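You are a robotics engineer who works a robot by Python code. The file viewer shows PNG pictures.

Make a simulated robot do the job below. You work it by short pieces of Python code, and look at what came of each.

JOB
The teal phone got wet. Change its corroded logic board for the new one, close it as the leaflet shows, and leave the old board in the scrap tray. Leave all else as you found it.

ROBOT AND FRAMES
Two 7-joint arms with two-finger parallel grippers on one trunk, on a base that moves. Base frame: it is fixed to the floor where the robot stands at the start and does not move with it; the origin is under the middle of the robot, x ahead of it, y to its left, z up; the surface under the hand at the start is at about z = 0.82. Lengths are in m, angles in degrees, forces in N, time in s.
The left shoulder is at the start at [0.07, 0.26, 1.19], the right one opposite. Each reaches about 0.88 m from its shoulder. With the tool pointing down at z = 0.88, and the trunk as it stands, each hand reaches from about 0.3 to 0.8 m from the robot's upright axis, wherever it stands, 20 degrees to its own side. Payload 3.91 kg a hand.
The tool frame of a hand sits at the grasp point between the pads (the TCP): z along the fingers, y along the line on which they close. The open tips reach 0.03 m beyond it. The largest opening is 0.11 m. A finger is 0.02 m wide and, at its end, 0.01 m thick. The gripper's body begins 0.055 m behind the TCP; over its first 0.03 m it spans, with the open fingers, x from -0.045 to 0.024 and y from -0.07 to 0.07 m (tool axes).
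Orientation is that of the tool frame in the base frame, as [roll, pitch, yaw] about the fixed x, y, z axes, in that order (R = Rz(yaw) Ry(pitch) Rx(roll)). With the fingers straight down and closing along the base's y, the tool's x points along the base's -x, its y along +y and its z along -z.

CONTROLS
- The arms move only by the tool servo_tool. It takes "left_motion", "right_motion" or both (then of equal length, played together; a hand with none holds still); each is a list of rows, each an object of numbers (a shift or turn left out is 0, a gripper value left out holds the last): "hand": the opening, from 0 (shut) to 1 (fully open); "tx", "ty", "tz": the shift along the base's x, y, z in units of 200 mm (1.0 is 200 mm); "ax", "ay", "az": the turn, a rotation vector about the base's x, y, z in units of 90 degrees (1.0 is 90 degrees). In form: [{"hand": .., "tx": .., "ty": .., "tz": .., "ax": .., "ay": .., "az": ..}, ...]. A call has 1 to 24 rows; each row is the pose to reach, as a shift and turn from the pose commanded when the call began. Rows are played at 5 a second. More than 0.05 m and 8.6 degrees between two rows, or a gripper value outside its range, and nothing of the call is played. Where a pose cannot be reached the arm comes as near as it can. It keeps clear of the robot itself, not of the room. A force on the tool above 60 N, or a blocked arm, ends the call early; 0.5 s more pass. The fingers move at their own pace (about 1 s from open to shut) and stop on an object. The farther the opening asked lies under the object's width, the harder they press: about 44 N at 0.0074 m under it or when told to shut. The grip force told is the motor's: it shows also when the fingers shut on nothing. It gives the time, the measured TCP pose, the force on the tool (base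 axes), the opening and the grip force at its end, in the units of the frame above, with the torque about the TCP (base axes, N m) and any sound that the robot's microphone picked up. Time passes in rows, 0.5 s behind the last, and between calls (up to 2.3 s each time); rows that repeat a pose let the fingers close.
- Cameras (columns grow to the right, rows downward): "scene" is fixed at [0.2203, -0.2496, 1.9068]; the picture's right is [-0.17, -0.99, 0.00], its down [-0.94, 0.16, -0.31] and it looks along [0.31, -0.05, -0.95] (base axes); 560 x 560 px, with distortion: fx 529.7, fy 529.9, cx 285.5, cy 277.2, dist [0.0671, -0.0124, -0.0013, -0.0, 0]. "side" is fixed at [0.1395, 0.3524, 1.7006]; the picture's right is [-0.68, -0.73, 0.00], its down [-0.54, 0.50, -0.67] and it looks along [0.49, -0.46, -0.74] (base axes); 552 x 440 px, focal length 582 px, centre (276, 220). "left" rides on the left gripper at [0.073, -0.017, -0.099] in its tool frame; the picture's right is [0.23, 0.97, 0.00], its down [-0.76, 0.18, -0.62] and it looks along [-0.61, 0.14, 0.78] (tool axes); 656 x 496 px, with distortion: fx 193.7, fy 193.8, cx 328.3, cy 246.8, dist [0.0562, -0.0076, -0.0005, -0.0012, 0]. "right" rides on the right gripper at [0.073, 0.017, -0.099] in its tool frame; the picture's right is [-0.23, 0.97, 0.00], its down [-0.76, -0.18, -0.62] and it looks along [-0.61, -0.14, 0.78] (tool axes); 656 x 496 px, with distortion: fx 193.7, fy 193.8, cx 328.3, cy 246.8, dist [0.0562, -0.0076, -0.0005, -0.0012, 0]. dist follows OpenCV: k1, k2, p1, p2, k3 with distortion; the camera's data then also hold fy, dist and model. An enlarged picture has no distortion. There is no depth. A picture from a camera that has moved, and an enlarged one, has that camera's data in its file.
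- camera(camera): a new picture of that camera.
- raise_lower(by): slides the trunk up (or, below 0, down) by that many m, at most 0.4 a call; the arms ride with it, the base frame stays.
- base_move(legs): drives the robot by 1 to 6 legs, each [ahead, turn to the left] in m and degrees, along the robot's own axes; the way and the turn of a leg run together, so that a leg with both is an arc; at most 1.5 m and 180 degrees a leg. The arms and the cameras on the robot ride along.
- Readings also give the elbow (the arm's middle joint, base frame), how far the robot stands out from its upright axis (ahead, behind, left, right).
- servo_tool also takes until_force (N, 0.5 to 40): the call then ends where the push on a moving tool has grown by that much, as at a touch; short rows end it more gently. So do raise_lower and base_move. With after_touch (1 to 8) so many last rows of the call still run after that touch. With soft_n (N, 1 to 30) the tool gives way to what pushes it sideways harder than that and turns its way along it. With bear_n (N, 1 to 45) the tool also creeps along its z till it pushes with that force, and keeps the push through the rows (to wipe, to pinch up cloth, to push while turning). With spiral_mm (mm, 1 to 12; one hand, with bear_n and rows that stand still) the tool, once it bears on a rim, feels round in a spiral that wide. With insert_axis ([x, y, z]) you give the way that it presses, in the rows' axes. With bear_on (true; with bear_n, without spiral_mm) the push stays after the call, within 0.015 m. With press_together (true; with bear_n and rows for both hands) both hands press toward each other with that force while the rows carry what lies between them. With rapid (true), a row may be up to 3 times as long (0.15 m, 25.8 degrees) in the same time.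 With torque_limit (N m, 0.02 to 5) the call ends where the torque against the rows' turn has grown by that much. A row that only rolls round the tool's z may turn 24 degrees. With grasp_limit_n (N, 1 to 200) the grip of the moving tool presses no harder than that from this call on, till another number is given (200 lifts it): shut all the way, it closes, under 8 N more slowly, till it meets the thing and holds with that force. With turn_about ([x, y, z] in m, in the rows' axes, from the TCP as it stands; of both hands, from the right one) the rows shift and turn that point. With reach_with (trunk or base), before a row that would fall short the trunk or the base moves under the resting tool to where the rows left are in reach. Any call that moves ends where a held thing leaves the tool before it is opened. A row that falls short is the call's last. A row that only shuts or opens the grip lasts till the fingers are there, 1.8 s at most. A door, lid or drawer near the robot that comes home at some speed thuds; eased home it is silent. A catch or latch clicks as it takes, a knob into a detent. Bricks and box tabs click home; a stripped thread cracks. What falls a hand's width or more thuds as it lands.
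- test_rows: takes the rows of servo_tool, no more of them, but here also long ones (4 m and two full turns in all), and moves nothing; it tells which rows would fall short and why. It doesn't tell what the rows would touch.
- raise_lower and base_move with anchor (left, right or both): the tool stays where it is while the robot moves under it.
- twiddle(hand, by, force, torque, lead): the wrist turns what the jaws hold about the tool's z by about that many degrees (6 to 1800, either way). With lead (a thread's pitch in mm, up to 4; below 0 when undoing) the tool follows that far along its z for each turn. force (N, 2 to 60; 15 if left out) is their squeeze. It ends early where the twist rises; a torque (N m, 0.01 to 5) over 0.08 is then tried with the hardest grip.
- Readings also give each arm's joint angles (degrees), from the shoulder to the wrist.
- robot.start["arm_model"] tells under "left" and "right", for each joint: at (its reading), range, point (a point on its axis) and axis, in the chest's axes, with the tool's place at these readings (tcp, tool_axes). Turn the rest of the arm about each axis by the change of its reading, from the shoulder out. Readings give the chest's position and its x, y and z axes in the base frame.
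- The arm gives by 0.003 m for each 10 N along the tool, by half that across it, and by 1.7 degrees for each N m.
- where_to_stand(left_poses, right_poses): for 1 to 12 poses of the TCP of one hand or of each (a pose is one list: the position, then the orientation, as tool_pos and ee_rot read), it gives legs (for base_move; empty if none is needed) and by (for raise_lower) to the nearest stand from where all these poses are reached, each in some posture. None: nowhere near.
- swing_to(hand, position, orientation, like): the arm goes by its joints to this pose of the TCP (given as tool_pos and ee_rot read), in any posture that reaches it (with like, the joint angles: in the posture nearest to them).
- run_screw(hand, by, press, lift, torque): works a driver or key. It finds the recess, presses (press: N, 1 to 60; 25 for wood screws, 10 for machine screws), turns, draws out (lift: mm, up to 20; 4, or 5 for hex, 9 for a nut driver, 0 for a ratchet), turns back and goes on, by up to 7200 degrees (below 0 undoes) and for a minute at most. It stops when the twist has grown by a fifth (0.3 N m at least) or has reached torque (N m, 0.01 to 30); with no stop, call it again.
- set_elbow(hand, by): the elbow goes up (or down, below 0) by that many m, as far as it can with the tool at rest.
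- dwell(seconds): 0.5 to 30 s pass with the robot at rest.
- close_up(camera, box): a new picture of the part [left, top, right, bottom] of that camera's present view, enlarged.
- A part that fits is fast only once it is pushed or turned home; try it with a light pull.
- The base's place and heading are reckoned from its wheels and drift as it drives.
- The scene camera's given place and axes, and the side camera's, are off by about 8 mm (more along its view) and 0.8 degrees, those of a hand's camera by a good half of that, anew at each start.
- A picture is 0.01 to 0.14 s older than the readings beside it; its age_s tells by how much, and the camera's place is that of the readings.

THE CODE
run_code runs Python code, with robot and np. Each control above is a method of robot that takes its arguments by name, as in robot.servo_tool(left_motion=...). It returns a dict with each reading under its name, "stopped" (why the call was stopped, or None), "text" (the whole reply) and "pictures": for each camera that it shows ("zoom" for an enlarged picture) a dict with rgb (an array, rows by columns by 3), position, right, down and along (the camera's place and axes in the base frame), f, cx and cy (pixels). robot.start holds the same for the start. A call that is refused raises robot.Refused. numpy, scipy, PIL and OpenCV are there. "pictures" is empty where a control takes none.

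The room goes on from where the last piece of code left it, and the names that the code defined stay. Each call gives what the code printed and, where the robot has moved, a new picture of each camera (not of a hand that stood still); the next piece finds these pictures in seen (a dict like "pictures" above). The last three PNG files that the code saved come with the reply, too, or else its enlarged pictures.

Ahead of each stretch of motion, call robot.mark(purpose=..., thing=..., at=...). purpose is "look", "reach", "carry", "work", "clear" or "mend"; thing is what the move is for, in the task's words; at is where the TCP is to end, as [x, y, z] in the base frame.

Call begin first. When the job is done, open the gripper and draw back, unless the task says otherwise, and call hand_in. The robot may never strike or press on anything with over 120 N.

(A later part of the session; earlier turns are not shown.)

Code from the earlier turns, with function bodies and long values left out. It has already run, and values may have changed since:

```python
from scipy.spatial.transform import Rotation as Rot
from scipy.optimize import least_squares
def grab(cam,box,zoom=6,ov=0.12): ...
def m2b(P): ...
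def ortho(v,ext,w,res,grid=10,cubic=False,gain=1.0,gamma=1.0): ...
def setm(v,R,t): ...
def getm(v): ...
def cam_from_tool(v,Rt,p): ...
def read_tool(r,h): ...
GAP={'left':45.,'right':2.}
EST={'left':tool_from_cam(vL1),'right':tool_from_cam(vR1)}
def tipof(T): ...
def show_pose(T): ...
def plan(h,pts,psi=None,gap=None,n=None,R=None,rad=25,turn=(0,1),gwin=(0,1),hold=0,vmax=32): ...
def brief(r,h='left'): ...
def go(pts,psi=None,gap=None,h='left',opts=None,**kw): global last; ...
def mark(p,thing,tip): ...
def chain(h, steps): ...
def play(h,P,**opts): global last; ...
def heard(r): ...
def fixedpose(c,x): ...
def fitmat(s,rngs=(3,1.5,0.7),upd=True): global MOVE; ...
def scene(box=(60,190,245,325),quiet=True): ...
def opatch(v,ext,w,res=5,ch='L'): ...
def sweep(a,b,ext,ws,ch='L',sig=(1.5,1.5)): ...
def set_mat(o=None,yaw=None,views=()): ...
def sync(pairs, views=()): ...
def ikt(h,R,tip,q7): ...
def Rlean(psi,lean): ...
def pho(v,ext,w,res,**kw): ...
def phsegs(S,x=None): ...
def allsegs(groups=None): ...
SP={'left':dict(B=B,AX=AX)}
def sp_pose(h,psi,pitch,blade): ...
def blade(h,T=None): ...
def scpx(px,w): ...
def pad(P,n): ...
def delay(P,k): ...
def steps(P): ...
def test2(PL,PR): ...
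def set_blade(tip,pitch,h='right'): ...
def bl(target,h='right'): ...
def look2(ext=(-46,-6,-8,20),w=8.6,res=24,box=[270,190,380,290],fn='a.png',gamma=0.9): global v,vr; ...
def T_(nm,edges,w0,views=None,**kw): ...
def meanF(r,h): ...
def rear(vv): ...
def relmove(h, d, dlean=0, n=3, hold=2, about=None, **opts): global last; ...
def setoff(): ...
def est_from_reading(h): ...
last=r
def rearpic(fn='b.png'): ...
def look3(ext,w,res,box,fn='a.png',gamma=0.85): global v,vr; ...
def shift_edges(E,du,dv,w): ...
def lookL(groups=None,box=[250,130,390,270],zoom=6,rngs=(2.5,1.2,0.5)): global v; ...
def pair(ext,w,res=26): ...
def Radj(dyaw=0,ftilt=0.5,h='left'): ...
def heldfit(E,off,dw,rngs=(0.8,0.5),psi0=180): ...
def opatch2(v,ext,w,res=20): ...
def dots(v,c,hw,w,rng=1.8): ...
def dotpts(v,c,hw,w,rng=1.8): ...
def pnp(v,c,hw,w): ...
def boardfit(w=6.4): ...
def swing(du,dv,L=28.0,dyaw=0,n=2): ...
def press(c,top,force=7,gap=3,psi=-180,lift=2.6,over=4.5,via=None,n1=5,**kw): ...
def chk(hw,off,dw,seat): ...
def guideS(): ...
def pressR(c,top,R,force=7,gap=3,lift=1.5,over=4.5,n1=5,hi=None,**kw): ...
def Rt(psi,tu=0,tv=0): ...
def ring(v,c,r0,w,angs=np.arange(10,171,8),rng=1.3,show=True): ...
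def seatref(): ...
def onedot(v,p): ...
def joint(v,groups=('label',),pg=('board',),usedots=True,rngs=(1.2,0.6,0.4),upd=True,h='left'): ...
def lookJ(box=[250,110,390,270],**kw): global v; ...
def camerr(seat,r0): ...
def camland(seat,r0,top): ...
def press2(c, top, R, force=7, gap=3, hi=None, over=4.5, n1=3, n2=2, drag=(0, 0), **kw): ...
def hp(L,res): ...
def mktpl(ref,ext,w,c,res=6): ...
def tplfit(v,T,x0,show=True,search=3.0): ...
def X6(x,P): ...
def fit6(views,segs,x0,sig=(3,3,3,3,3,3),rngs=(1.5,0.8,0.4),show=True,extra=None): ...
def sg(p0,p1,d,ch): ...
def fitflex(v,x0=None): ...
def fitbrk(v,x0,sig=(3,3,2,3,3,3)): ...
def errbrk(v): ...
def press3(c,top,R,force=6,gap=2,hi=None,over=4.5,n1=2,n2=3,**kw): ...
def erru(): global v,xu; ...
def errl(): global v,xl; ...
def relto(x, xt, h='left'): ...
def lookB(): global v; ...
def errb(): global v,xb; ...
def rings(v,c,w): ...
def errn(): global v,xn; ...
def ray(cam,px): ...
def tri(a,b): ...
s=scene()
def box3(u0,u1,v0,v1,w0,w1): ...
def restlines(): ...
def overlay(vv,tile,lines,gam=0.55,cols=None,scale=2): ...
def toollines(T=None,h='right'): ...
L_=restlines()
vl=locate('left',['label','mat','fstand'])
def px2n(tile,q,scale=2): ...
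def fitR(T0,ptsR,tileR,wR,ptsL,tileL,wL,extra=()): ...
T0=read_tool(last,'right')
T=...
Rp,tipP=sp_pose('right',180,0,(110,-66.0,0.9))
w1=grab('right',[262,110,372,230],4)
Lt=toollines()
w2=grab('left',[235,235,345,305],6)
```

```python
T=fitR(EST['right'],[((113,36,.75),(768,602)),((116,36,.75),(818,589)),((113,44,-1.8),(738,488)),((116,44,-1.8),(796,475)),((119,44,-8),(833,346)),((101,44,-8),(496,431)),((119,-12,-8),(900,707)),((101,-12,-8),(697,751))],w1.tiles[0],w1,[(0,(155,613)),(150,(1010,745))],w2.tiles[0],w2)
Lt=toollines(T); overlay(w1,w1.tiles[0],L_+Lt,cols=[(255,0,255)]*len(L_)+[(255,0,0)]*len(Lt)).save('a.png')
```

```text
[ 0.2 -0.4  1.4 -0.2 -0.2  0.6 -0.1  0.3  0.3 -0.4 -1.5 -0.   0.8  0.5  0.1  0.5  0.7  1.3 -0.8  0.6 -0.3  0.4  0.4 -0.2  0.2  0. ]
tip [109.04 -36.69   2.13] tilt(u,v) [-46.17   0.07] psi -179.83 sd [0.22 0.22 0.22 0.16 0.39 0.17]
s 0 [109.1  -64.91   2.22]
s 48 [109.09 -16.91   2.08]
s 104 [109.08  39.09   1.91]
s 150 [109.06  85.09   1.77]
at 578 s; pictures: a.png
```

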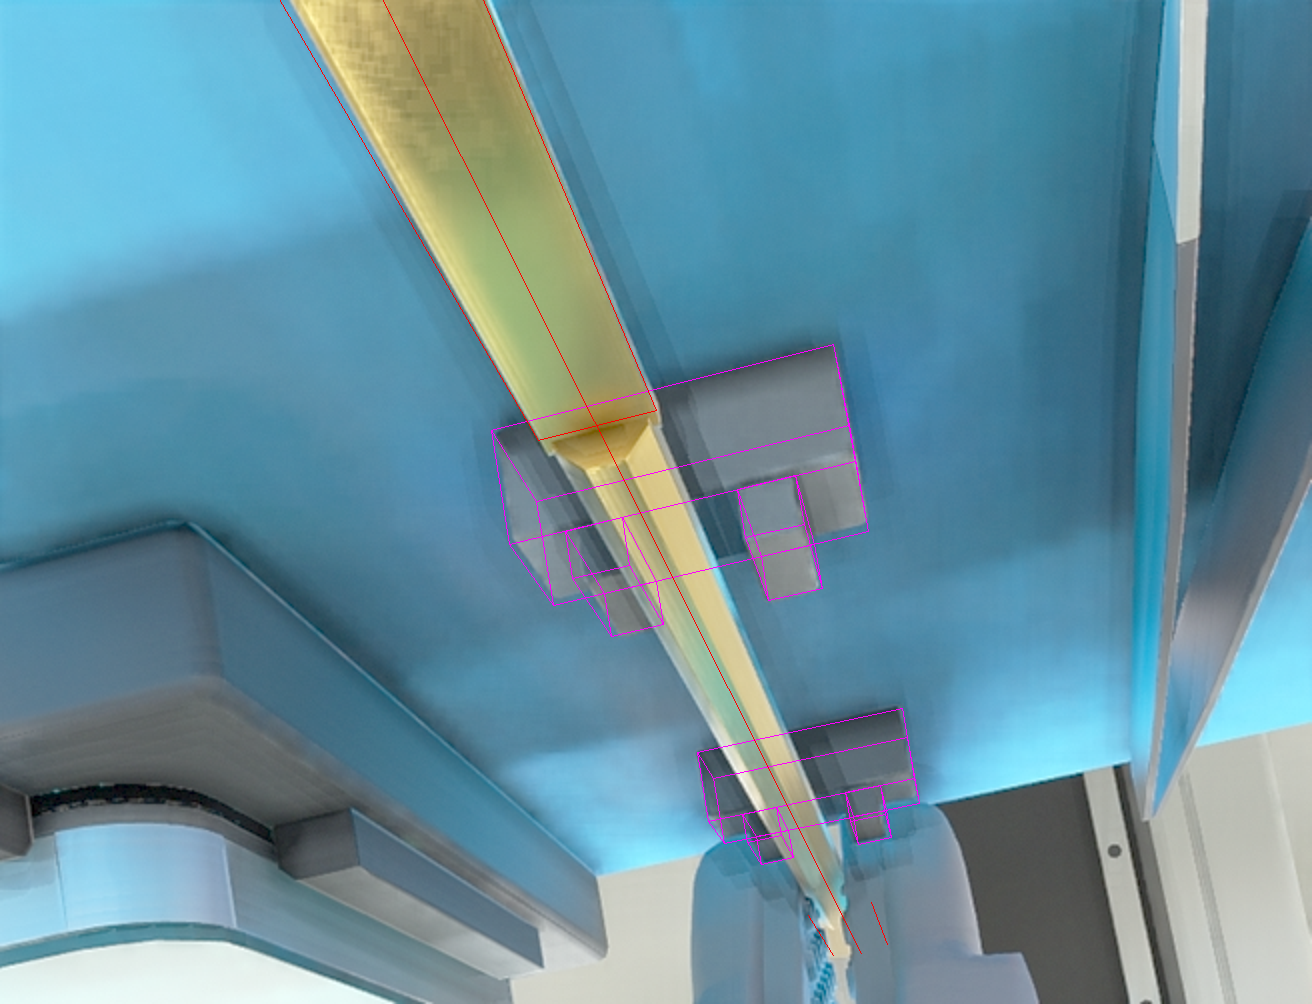

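```python
EST['right']=T
mark('clear','pry tool',tipof(T))
r=robot.servo_tool(right_motion=[{'hand':12/110}]); last=r; brief(r,'right'); GAP['right']=r['right_finger_gap']*1000; print(heard(r))
w1=grab('right',[262,110,372,230],4); cam_from_tool(w1,*EST['right'])
ax=[(np.array([110,-65,0.2]),np.array([110,85,0.2]))]
overlay(w1,w1.tiles[0],L_+ax,cols=[(255,0,255)]*len(L_)+[(255,0,0)]).save('a.png')
w2=grab('left',[235,235,345,305],6); setm(w2,*getm(vl))
overlay(w2,w2.tiles[0],ax,gam=0.8,cols=[(255,0,0)]).save('b.png')
```

```text
t 578.4 F(u,v,w) [-0.5  0.5 -0.4] T [-0.01 -0.    0.02] gap 11.5 grip 0.0 rd [108.9 -37.9   2.2] stop: None []
[]
at 578 s; pictures: scene, right, side, a.png, b.png
```

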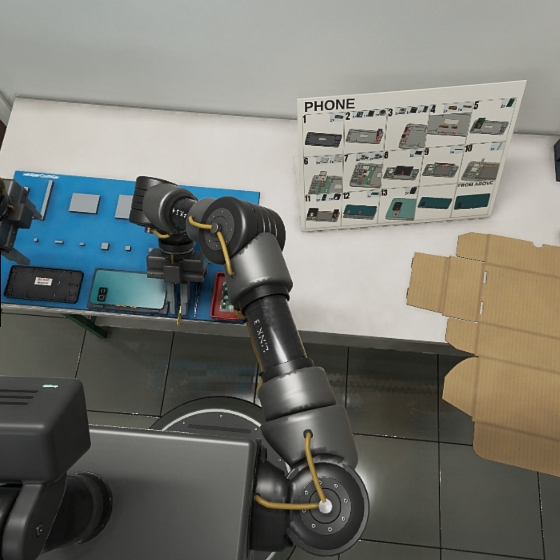

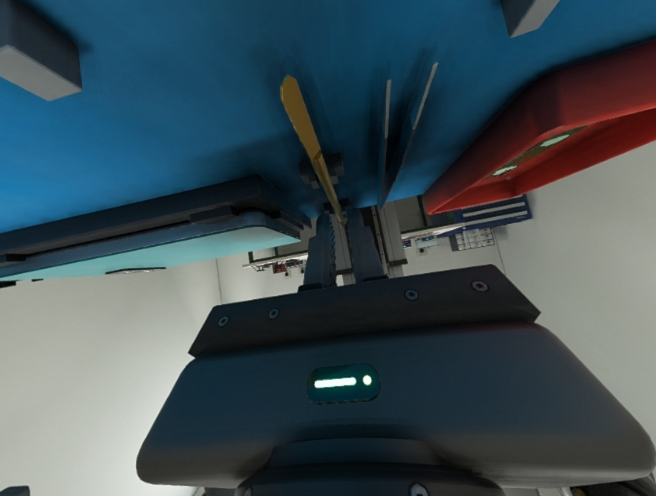

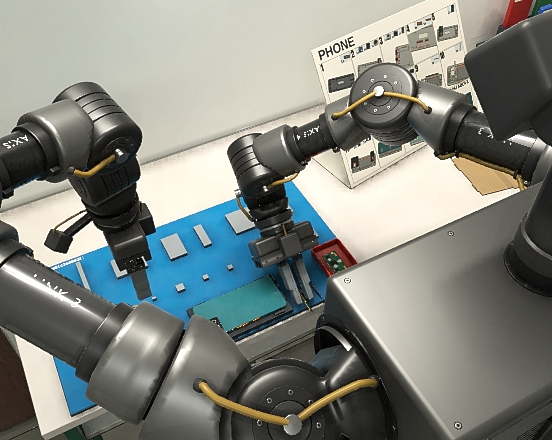

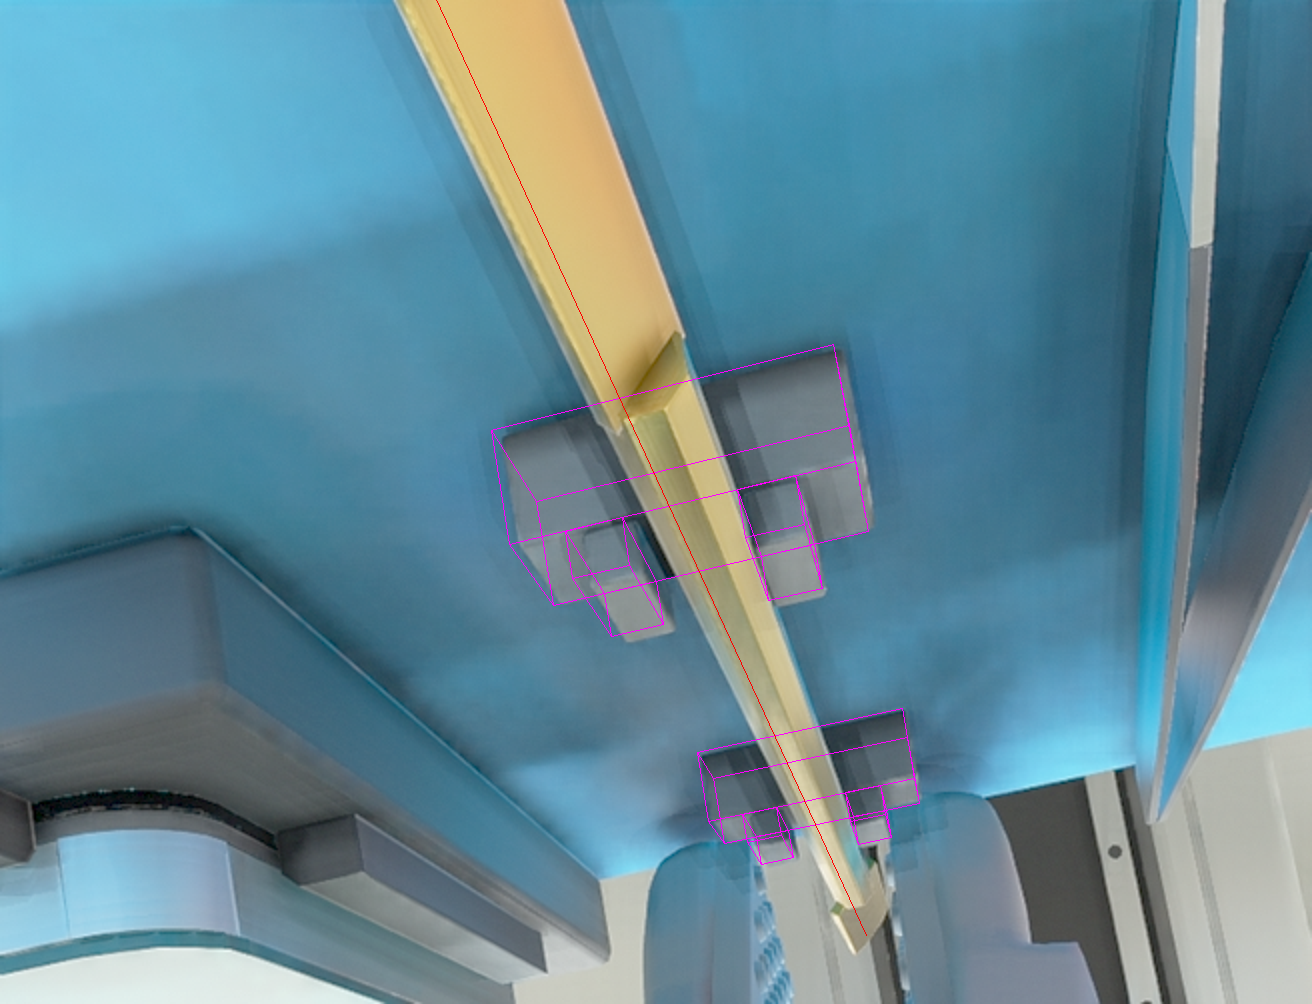

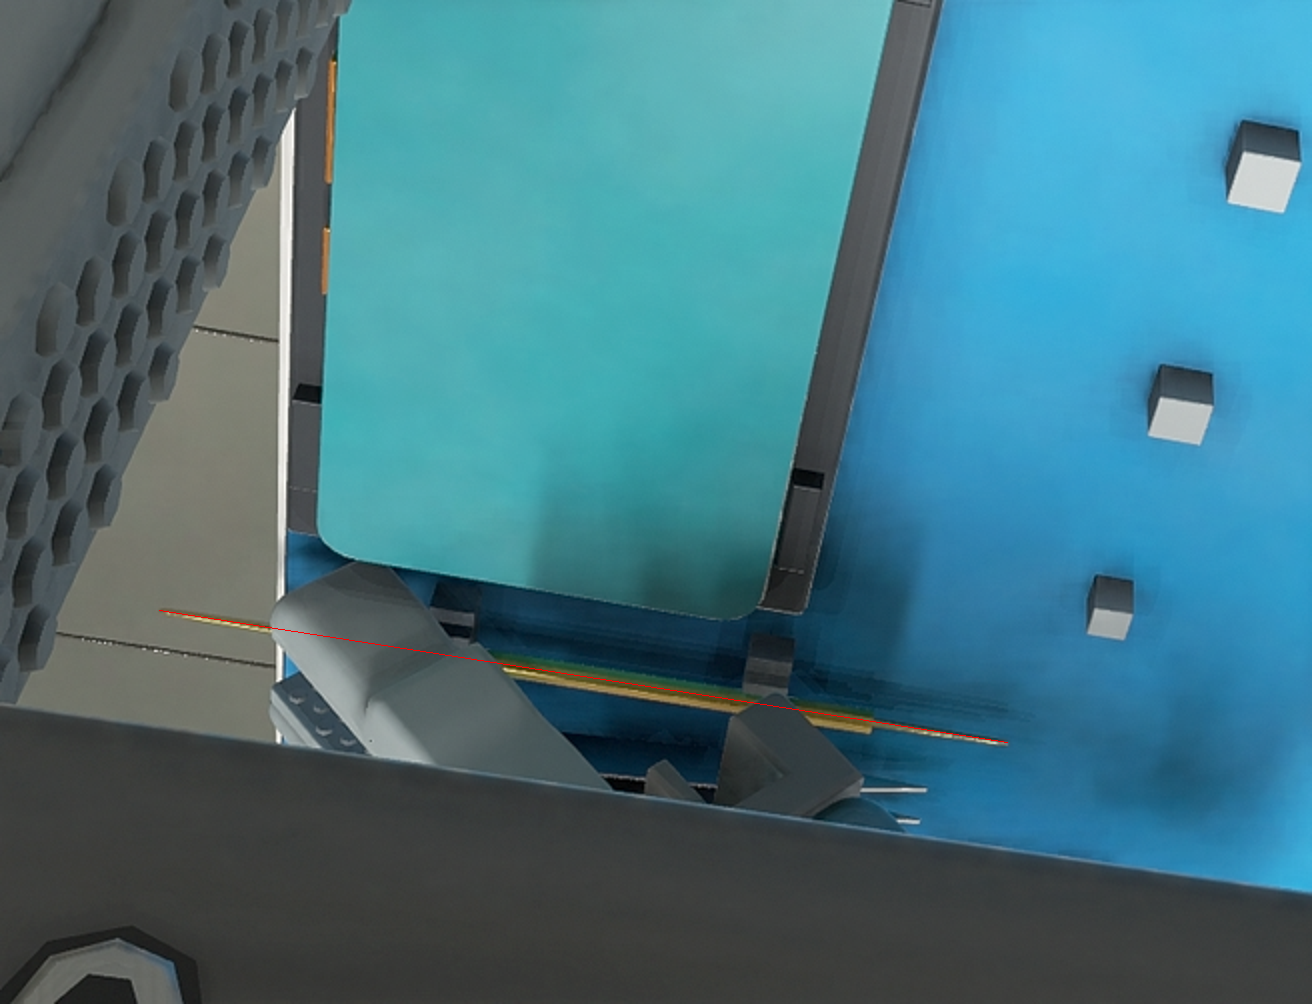

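```python
w1=grab('right',[258,64,368,214],4); print(len(w1.tiles))
T=fitR(EST['right'],[((113,36,.75),(779,606)),((116,36,.75),(828,594)),((104,36,.75),(626,643)),((107,36,.75),(676,631)),((119,44,-8),(843,351)),((101,44,-8),(503,436)),((119,-12,-8),(905,710)),((101,-12,-8),(702,753))],grab('right',[262,110,372,230],4).tiles[0],w1,[],w2.tiles[0],w2)
EST['right']=T
def tl_(u,v0,w,roll):
    y=np.array([np.cos(np.radians(roll)),0,-np.sin(np.radians(roll))]); f=lambda s_,k:np.array([u,v0+s_,w])+k*y
    return [(f(124,-2.5),f(124,2.5)),(f(124,2.5),f(148,2.5)),(f(124,-2.5),f(148,-2.5)),(f(150,-1.2),f(150,1.2)),(f(26,-3.25),f(26,3.25))]
overlay(w1,w1.tiles[0],tl_(110.2,-64.6,0.2,30)+tl_(110.2,-64.6,0.2,45),cols=[(255,0,0)]*5+[(0,0,0)]*5).save('a.png')
s=scene(); ortho(s,(90,130,-75,-25),0.2,14,gamma=0.8,grid=5).save('b.png')
```

```text
2
[-0.2 -0.2  1.2 -0.3 -1.2 -0.5 -0.7 -0.5  0.3  0.4  0.3  0.7  0.3 -0.2 -0.   0.3 -0.1  0.3  0.  -0.2 -0.3  0.2]
tip [108.78 -35.92   2.26] tilt(u,v) [-46.34  -0.16] psi -179.91 sd [0.25 0.56 0.3  0.23 0.38 0.2 ]
s 0 [108.92 -64.13   2.44]
s 48 [108.79 -16.13   2.15]
s 104 [108.63  39.87   1.82]
s 150 [108.5   85.87   1.55]
at 578 s; pictures: a.png, b.png
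```

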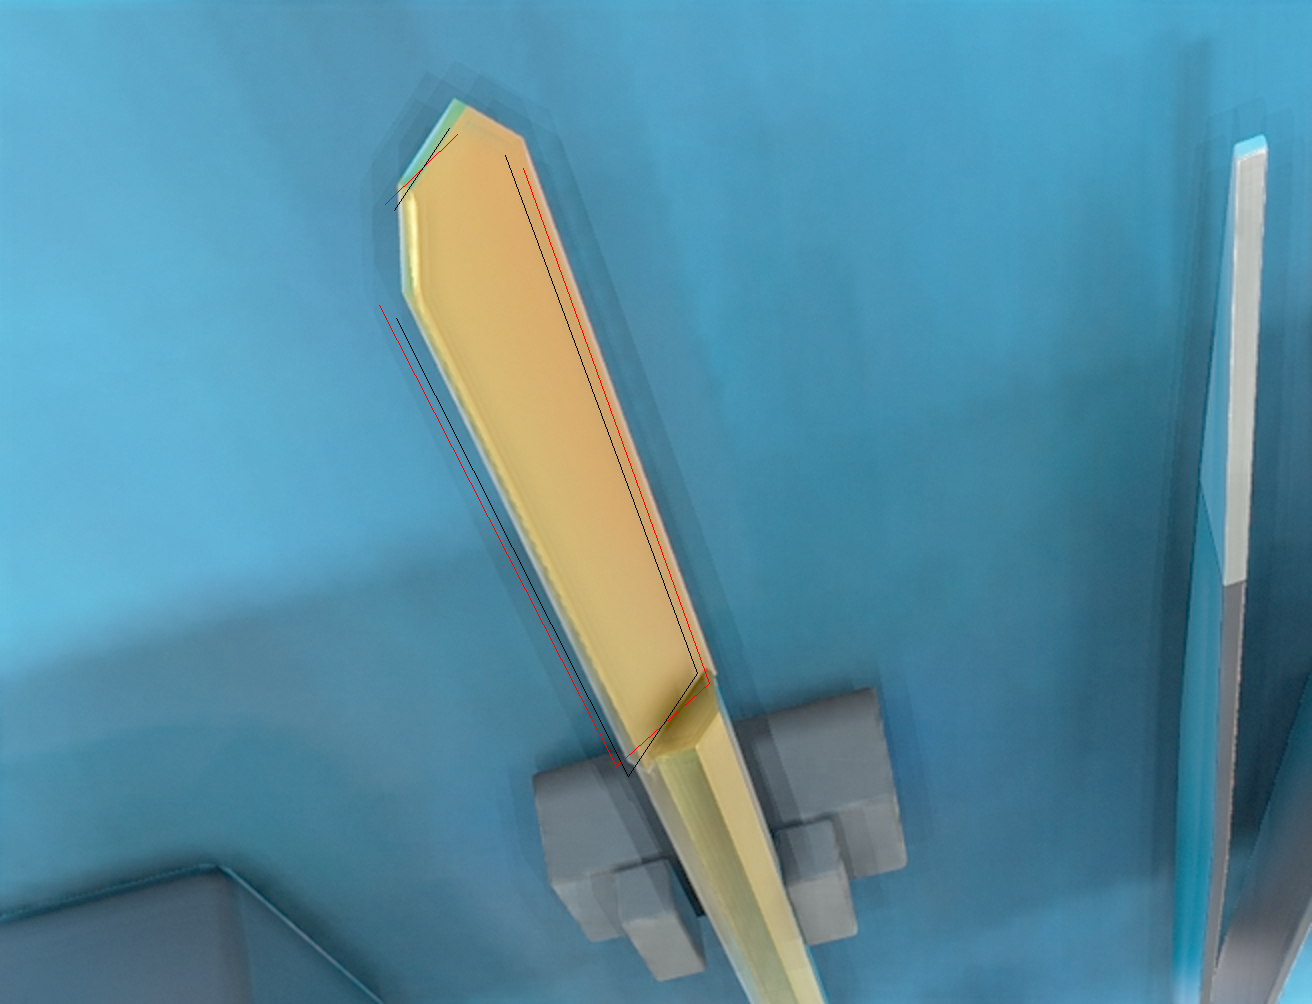

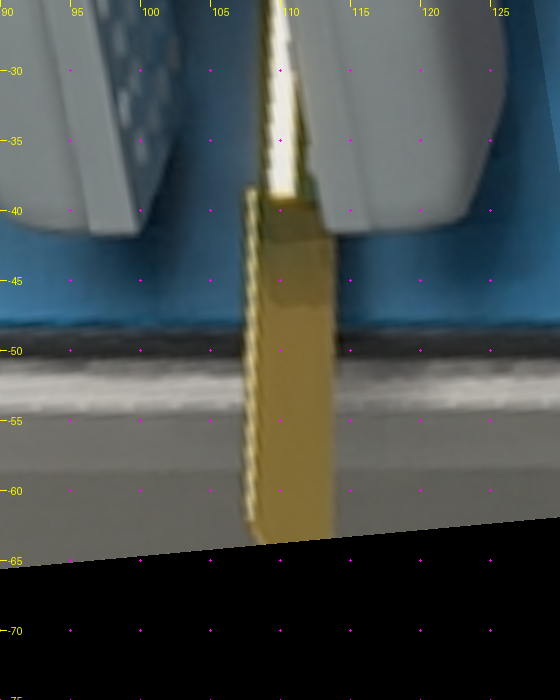

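```python
t=tipof(EST['right']); Rp=sp_pose('right',180,0,(110,-66,0))[0]
mark('mend','pry tool',[117.5,-12,9.6])
P=chain('right',[dict(pts=[(t[0],t[1]-0.5,14.5)],n=3,hold=0),dict(pts=[(117.5,-12,14.5),(117.5,-12,12.2)],R=Rp,gap=3.5,rad=2,n=5,gwin=(0.25,0.7))])
print(steps(P)); r=play('right',P)
w1=grab('right',[262,110,372,230],4); cam_from_tool(w1,*EST['right'])
overlay(w1,w1.tiles[0],L_).save('a.png')
```

```text
(8, np.float64(7.8), np.float64(0.11))
t 580.5 F(u,v,w) [ 0.1 -0.6  0.5] T [-0.02 -0.03  0.  ] gap 4.0 grip 0.1 rd [118.7 -13.6  13.2] stop: None []
at 581 s; pictures: scene, right, side, a.png
```

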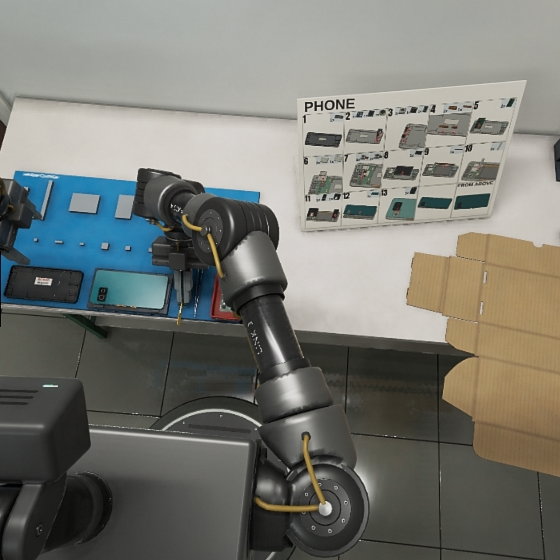

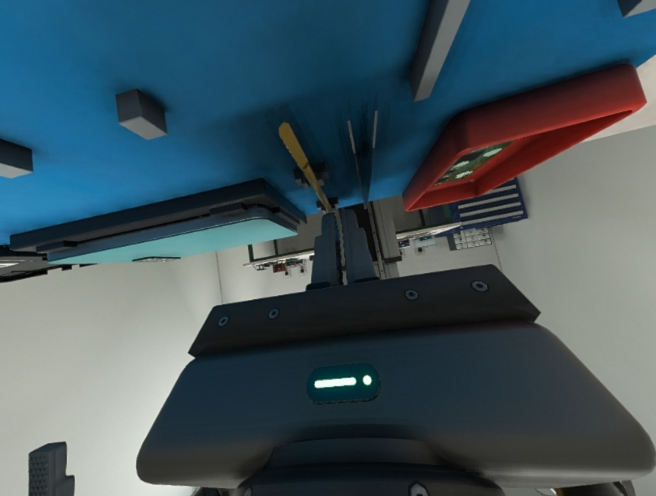

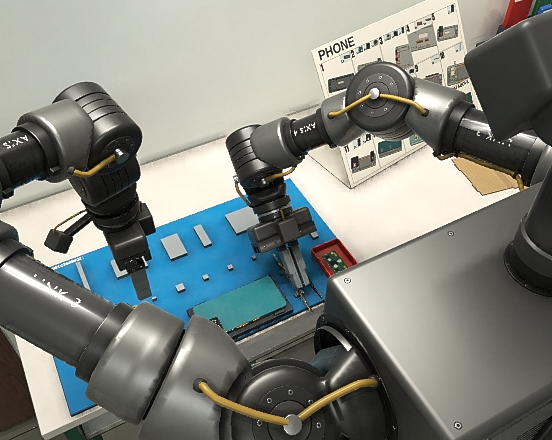

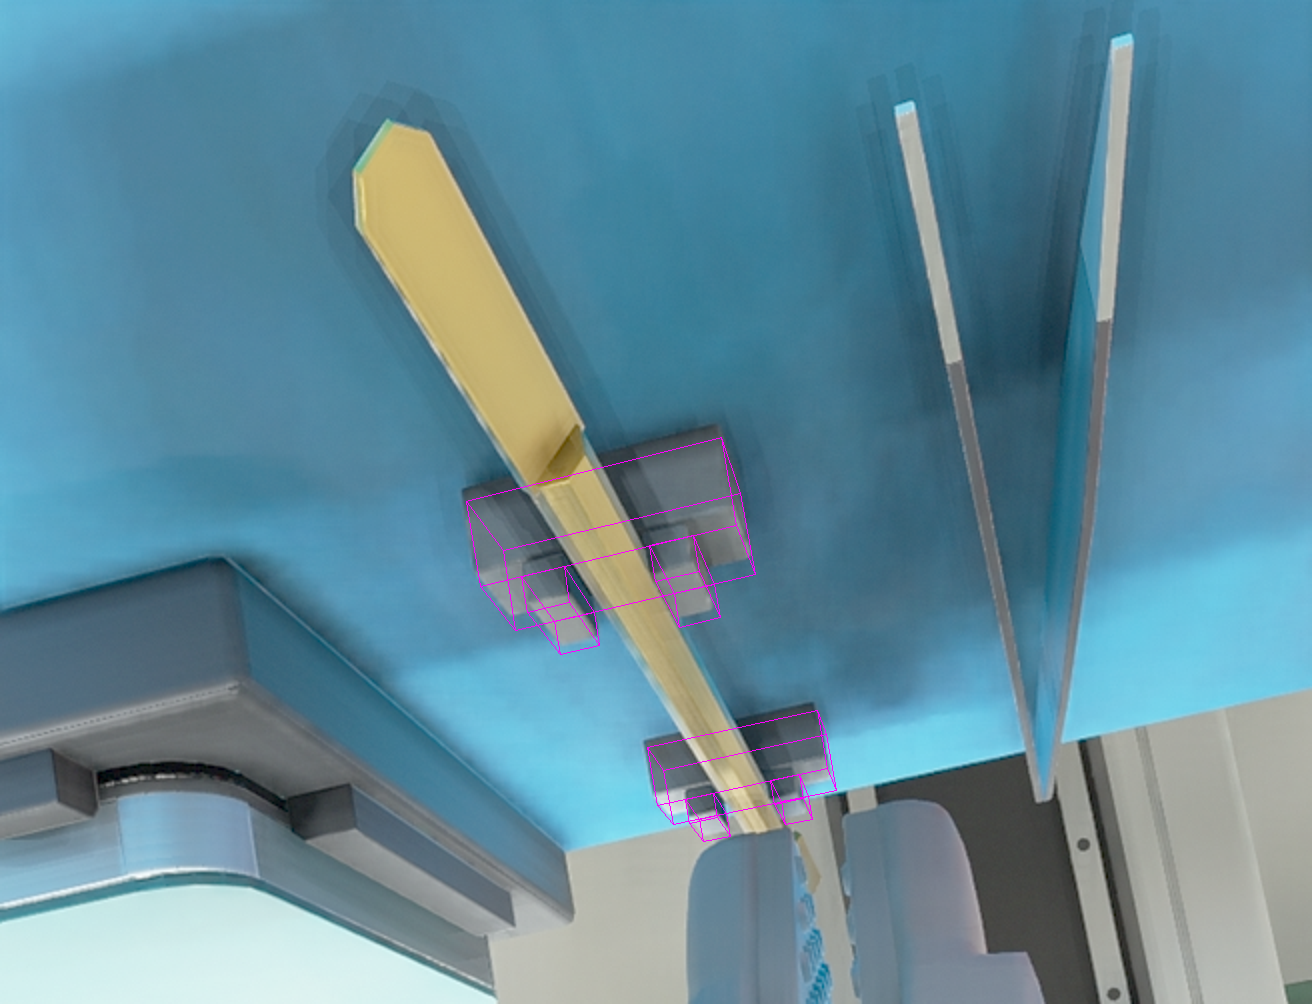

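```python
t=tipof(EST['right'])
P=plan('right',[(t[0]-0.8,t[1],t[2]-1.2),(t[0]-0.8,t[1],t[2]-5.5)],R=EST['right'][0],rad=0.3,n=7)
r=play('right',P,until_force=2.5)
EST['right']=(P[1][0],np.array([t[0]-0.8,t[1],9.4])-30*P[1][0][:,2])
w1=grab('right',[262,110,372,230],4); cam_from_tool(w1,*EST['right'])
overlay(w1,w1.tiles[0],L_).save('a.png')
```

```text
t 582.1 F(u,v,w) [0.  0.2 0.5] T [-0.02  0.   -0.01] gap 4.0 grip 0.0 rd [116.9 -13.5  10. ] stop: stopped in row 5 (right hand): the force on the tool changed by as much as was asked; the commanded pose now lies on the row's line, as far along as the tool got ["stopped in row 5 (right hand): the force on the tool changed by as much as was asked; the commanded pose now lies on the row's line, as far along as the tool got"]
at 582 s; pictures: scene, side, a.png
```

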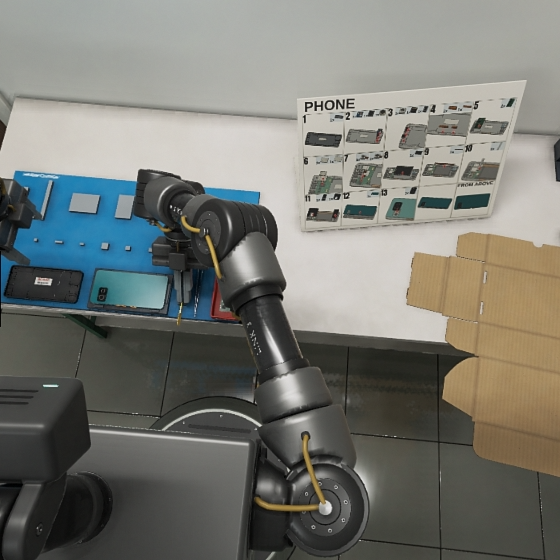

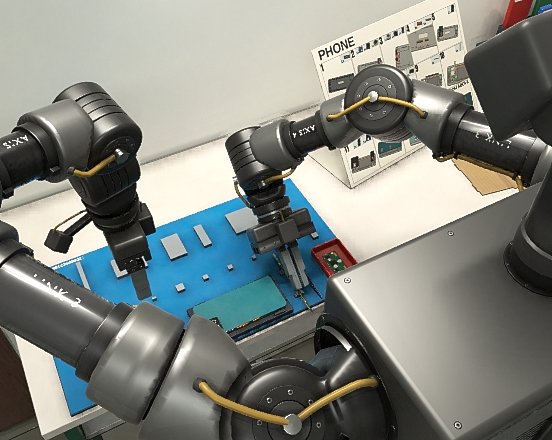

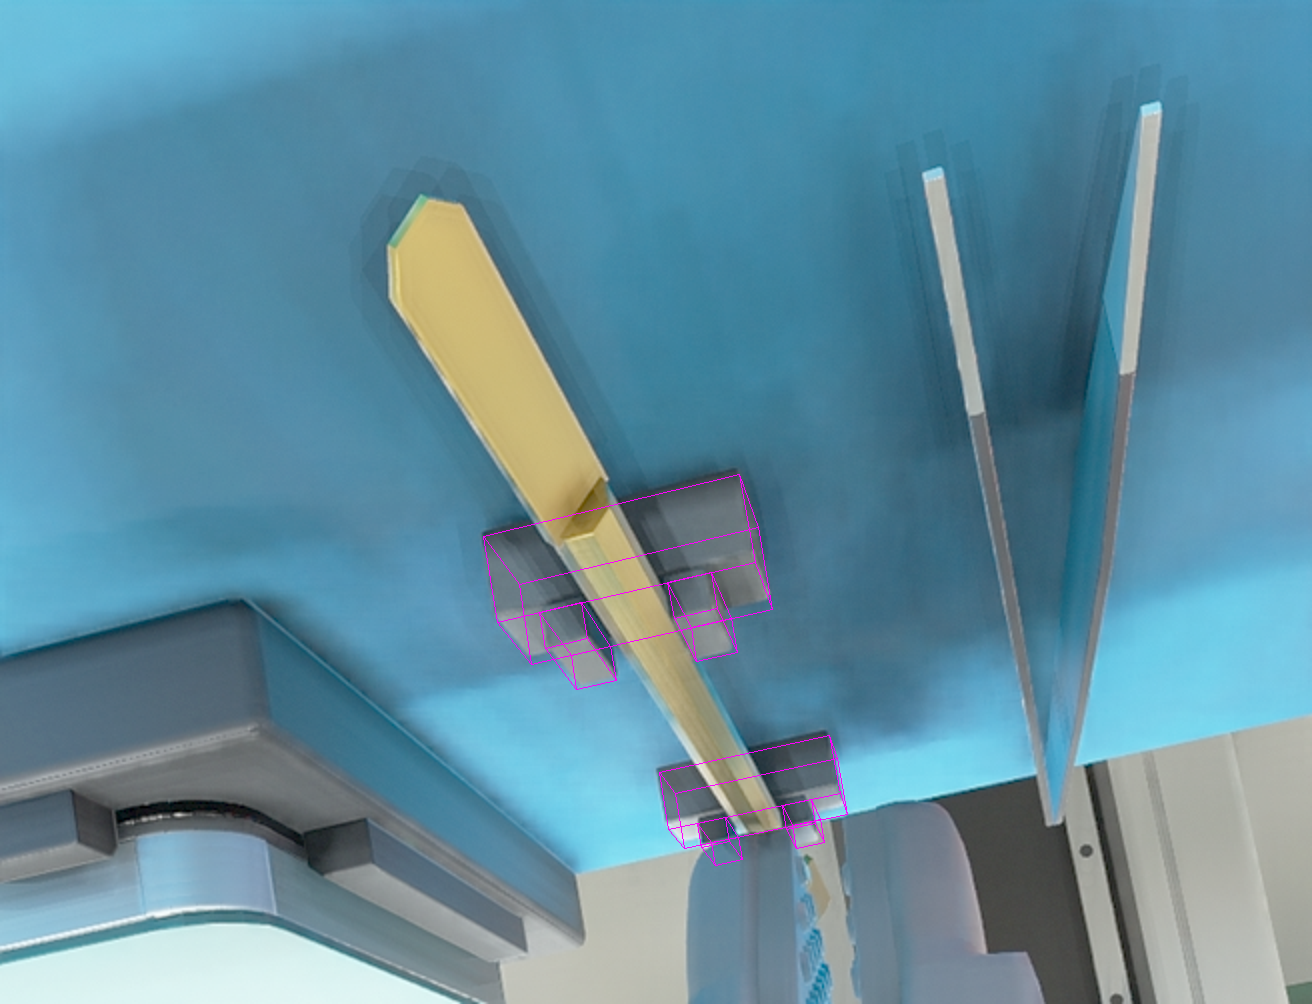

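```python
t=tipof(EST['right'])
rows,T=plan('right',[(t[0],t[1],t[2]-0.8)],R=EST['right'][0],n=2,hold=2)
rows.append(dict(rows[-1],hand=10.0/110))
r=play('right',(rows,T))
EST['right']=(T[0],T[1]+[0,0,0.8])
w1=grab('right',[262,110,372,230],4); cam_from_tool(w1,*EST['right'])
overlay(w1,w1.tiles[0],L_+tl_(109.6,-64.6,0.2,0),cols=[(255,0,255)]*len(L_)+[(255,0,0)]*5).save('a.png')
```

```text
t 583.4 F(u,v,w) [ 0.1 -0.6  3.5] T [-0.04 -0.   -0.01] gap 9.1 grip 0.0 rd [116.7 -13.3   9.9] stop: None []
at 583 s; pictures: scene, right, side, a.png
```

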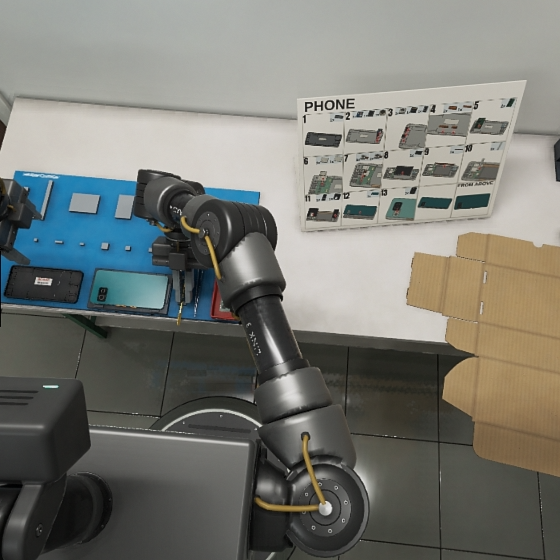

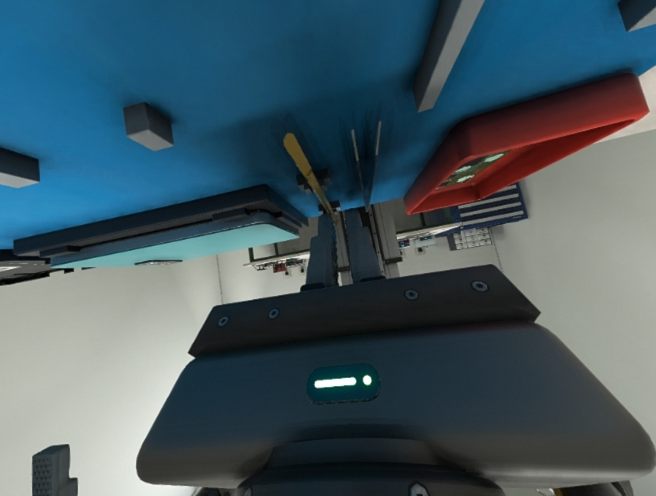

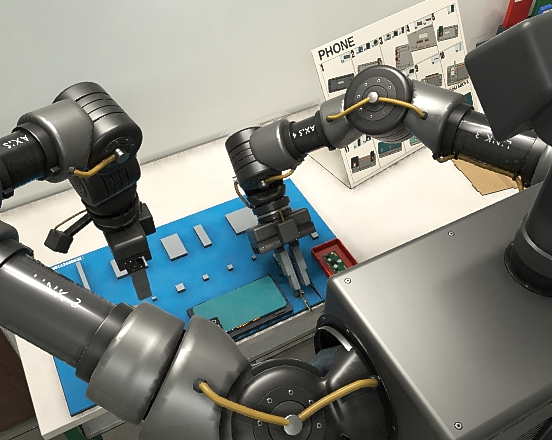

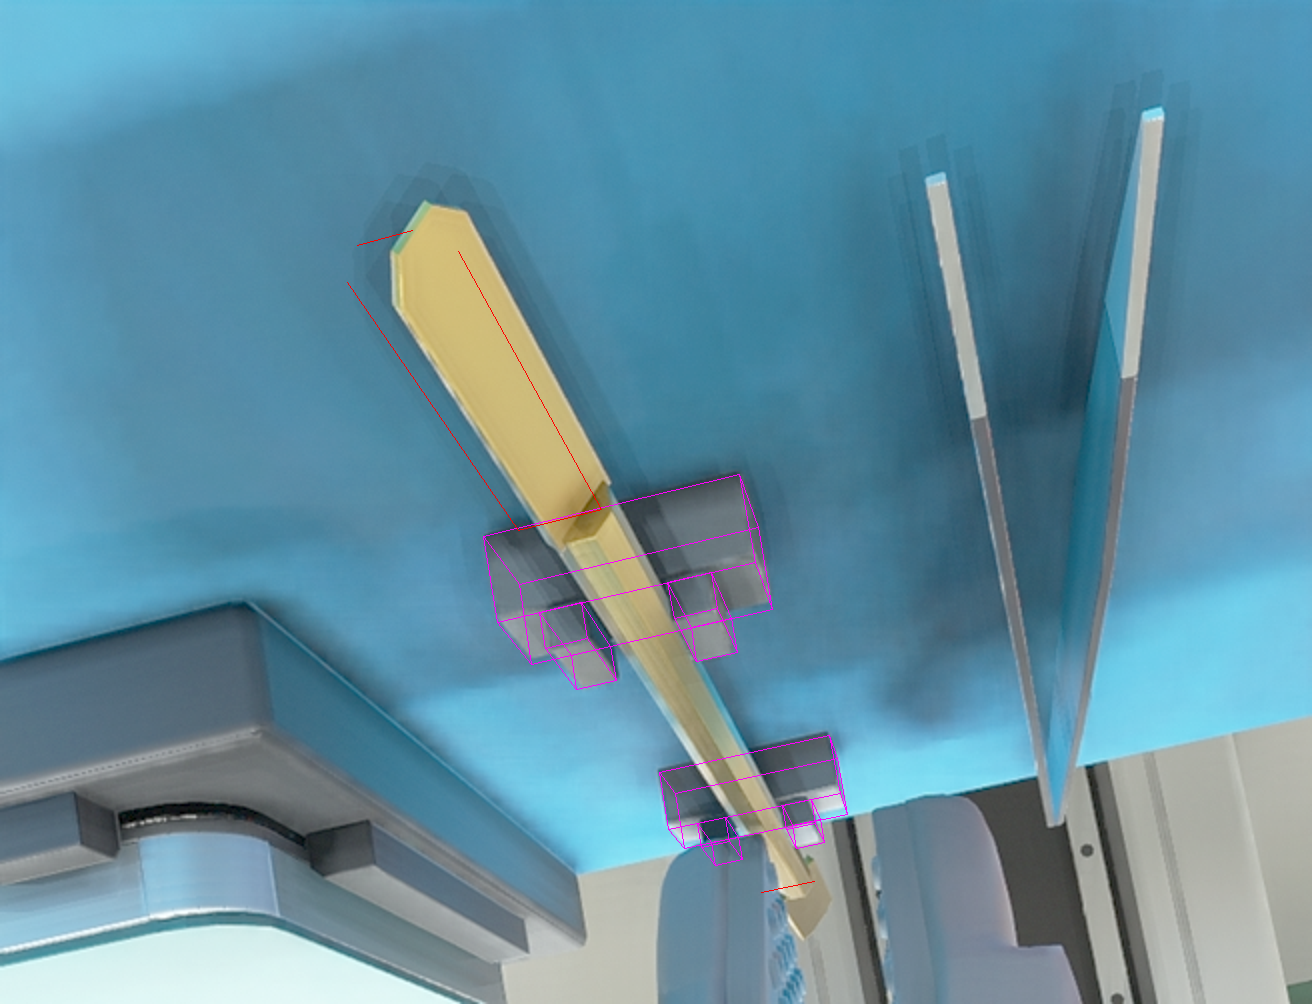

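```python
EST['right']=(EST['right'][0],EST['right'][1]-[0,0,0.8]); t=tipof(EST['right']); print(t)
mark('mend','pry tool',[t[0]-0.3,-50,8.0])
P=chain('right',[dict(pts=[(t[0],t[1],15),(t[0]-0.3,-50,15),(t[0]-0.3,-50,11.0)],R=EST['right'][0],rad=3,n=8),dict(pts=[(t[0]-0.3,-50,8.0)],R=EST['right'][0],n=3,hold=1)])
print(steps(P)); r=play('right',P)
w1=grab('right',[252,60,382,230],3.5); cam_from_tool(w1,*EST['right']); print(len(w1.tiles))
overlay(w1,w1.tiles[0],L_+tl_(109.2,-64.6,0.2,0),cols=[(255,0,255)]*len(L_)+[(255,0,0)]*5).save('a.png')
w2=grab('left',[235,235,345,305],6); setm(w2,*getm(vl))
overlay(w2,w2.tiles[0],ax,gam=0.8,cols=[(255,0,0)]).save('b.png')
```

```text
[116.7 -12.    8.6]
(12, np.float64(8.2), np.float64(0.0))
t 586.0 F(u,v,w) [-0.4 -0.2  0.4] T [-0.02 -0.02 -0.01] gap 9.1 grip 0.1 rd [116.7 -50.9   9.4] stop: None []
2
at 586 s; pictures: scene, right, side, a.png, b.png
```

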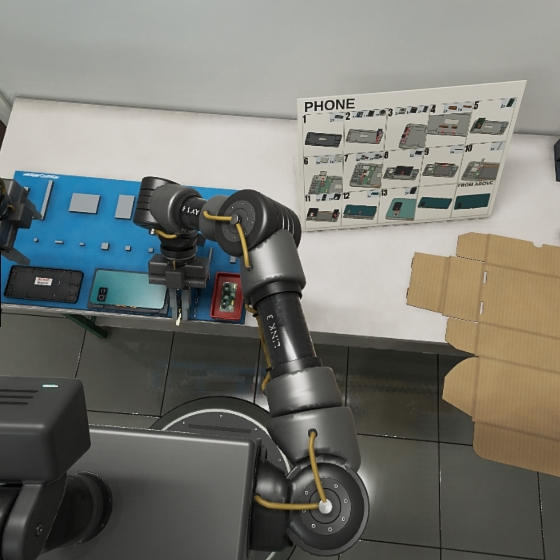

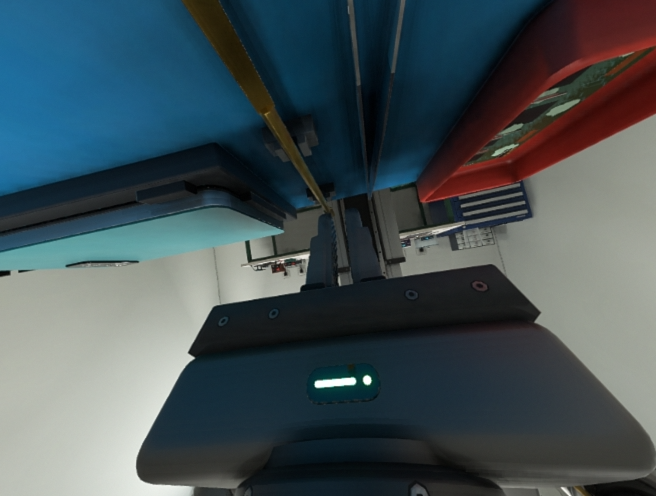

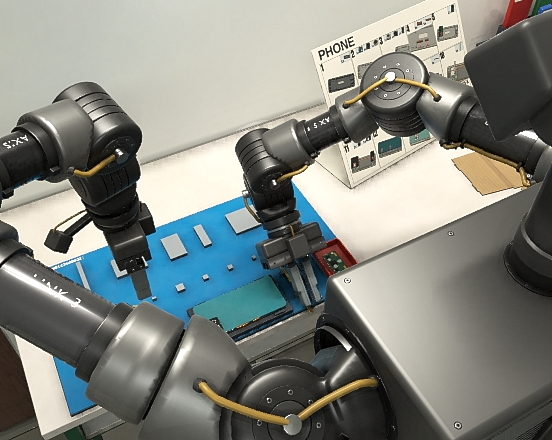

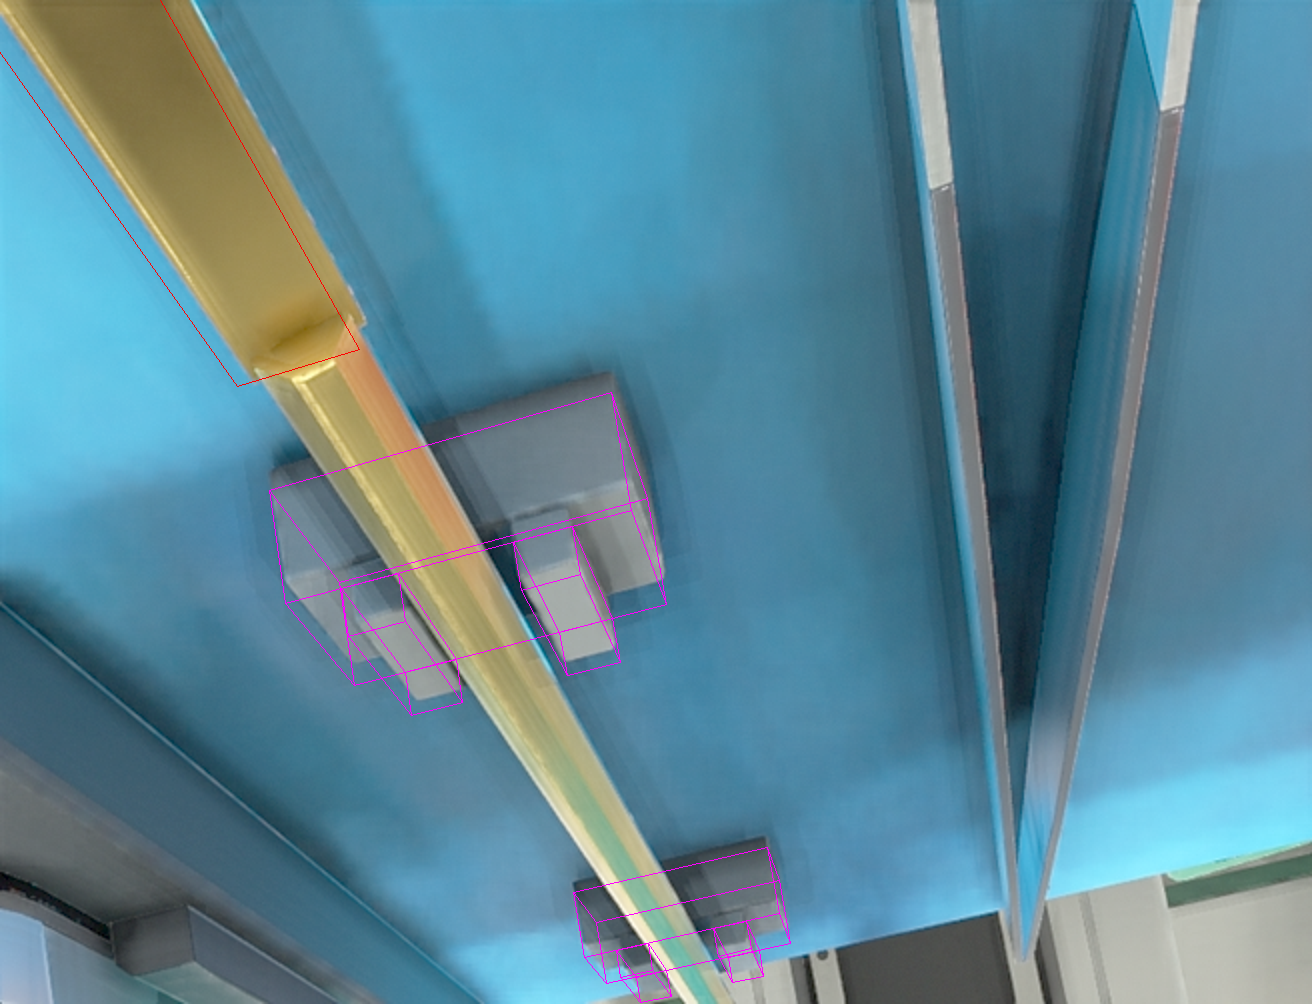

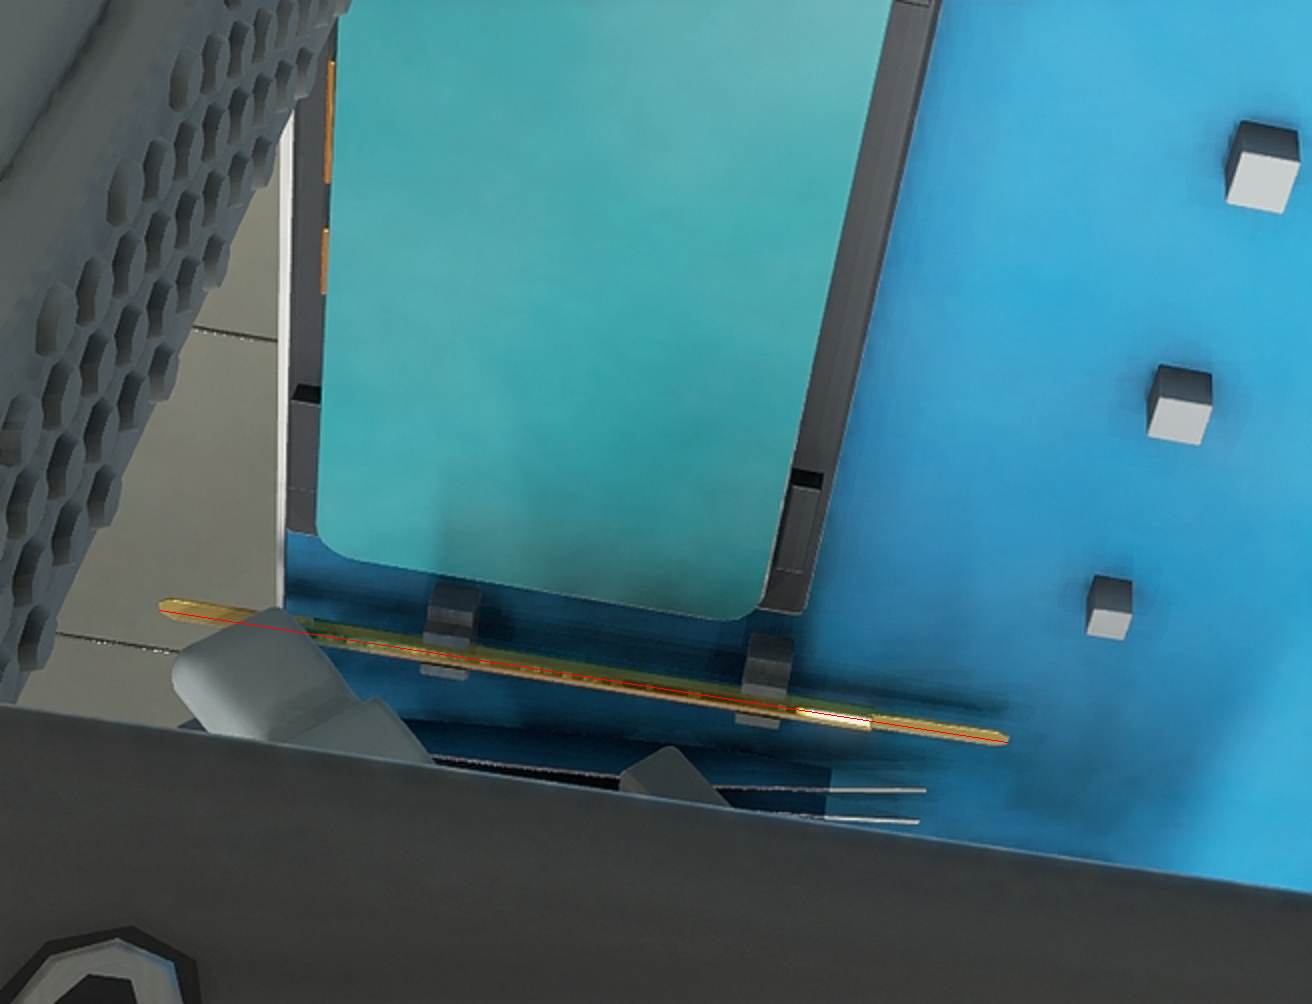

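```python
t=tipof(EST['right'])
mark('clear','pry tool',[t[0],t[1]+10,40])
r=go([(t[0],t[1],22),(t[0],t[1]+10,40)],h='right',R=EST['right'][0],rad=8,n=6)
w2=grab('left',[235,235,345,305],6); setm(w2,*getm(vl))
overlay(w2,w2.tiles[0],ax,gam=0.8,cols=[(255,0,0)]).save('b.png')
w1=grab('right',[262,20,382,180],3.5); cam_from_tool(w1,*EST['right']); print(len(w1.tiles))
overlay(w1,w1.tiles[0],L_+tl_(109.4,-64.6,0.2,0),cols=[(255,0,255)]*len(L_)+[(255,0,0)]*5).save('a.png')
```

```text
t 587.4 F(u,v,w) [0.3 0.6 0. ] T [-0.   -0.03 -0.02] gap 9.1 grip 0.1 rd [117.  -42.1  40.7] stop: None []
2
at 587 s; pictures: scene, right, side, b.png, a.png
```

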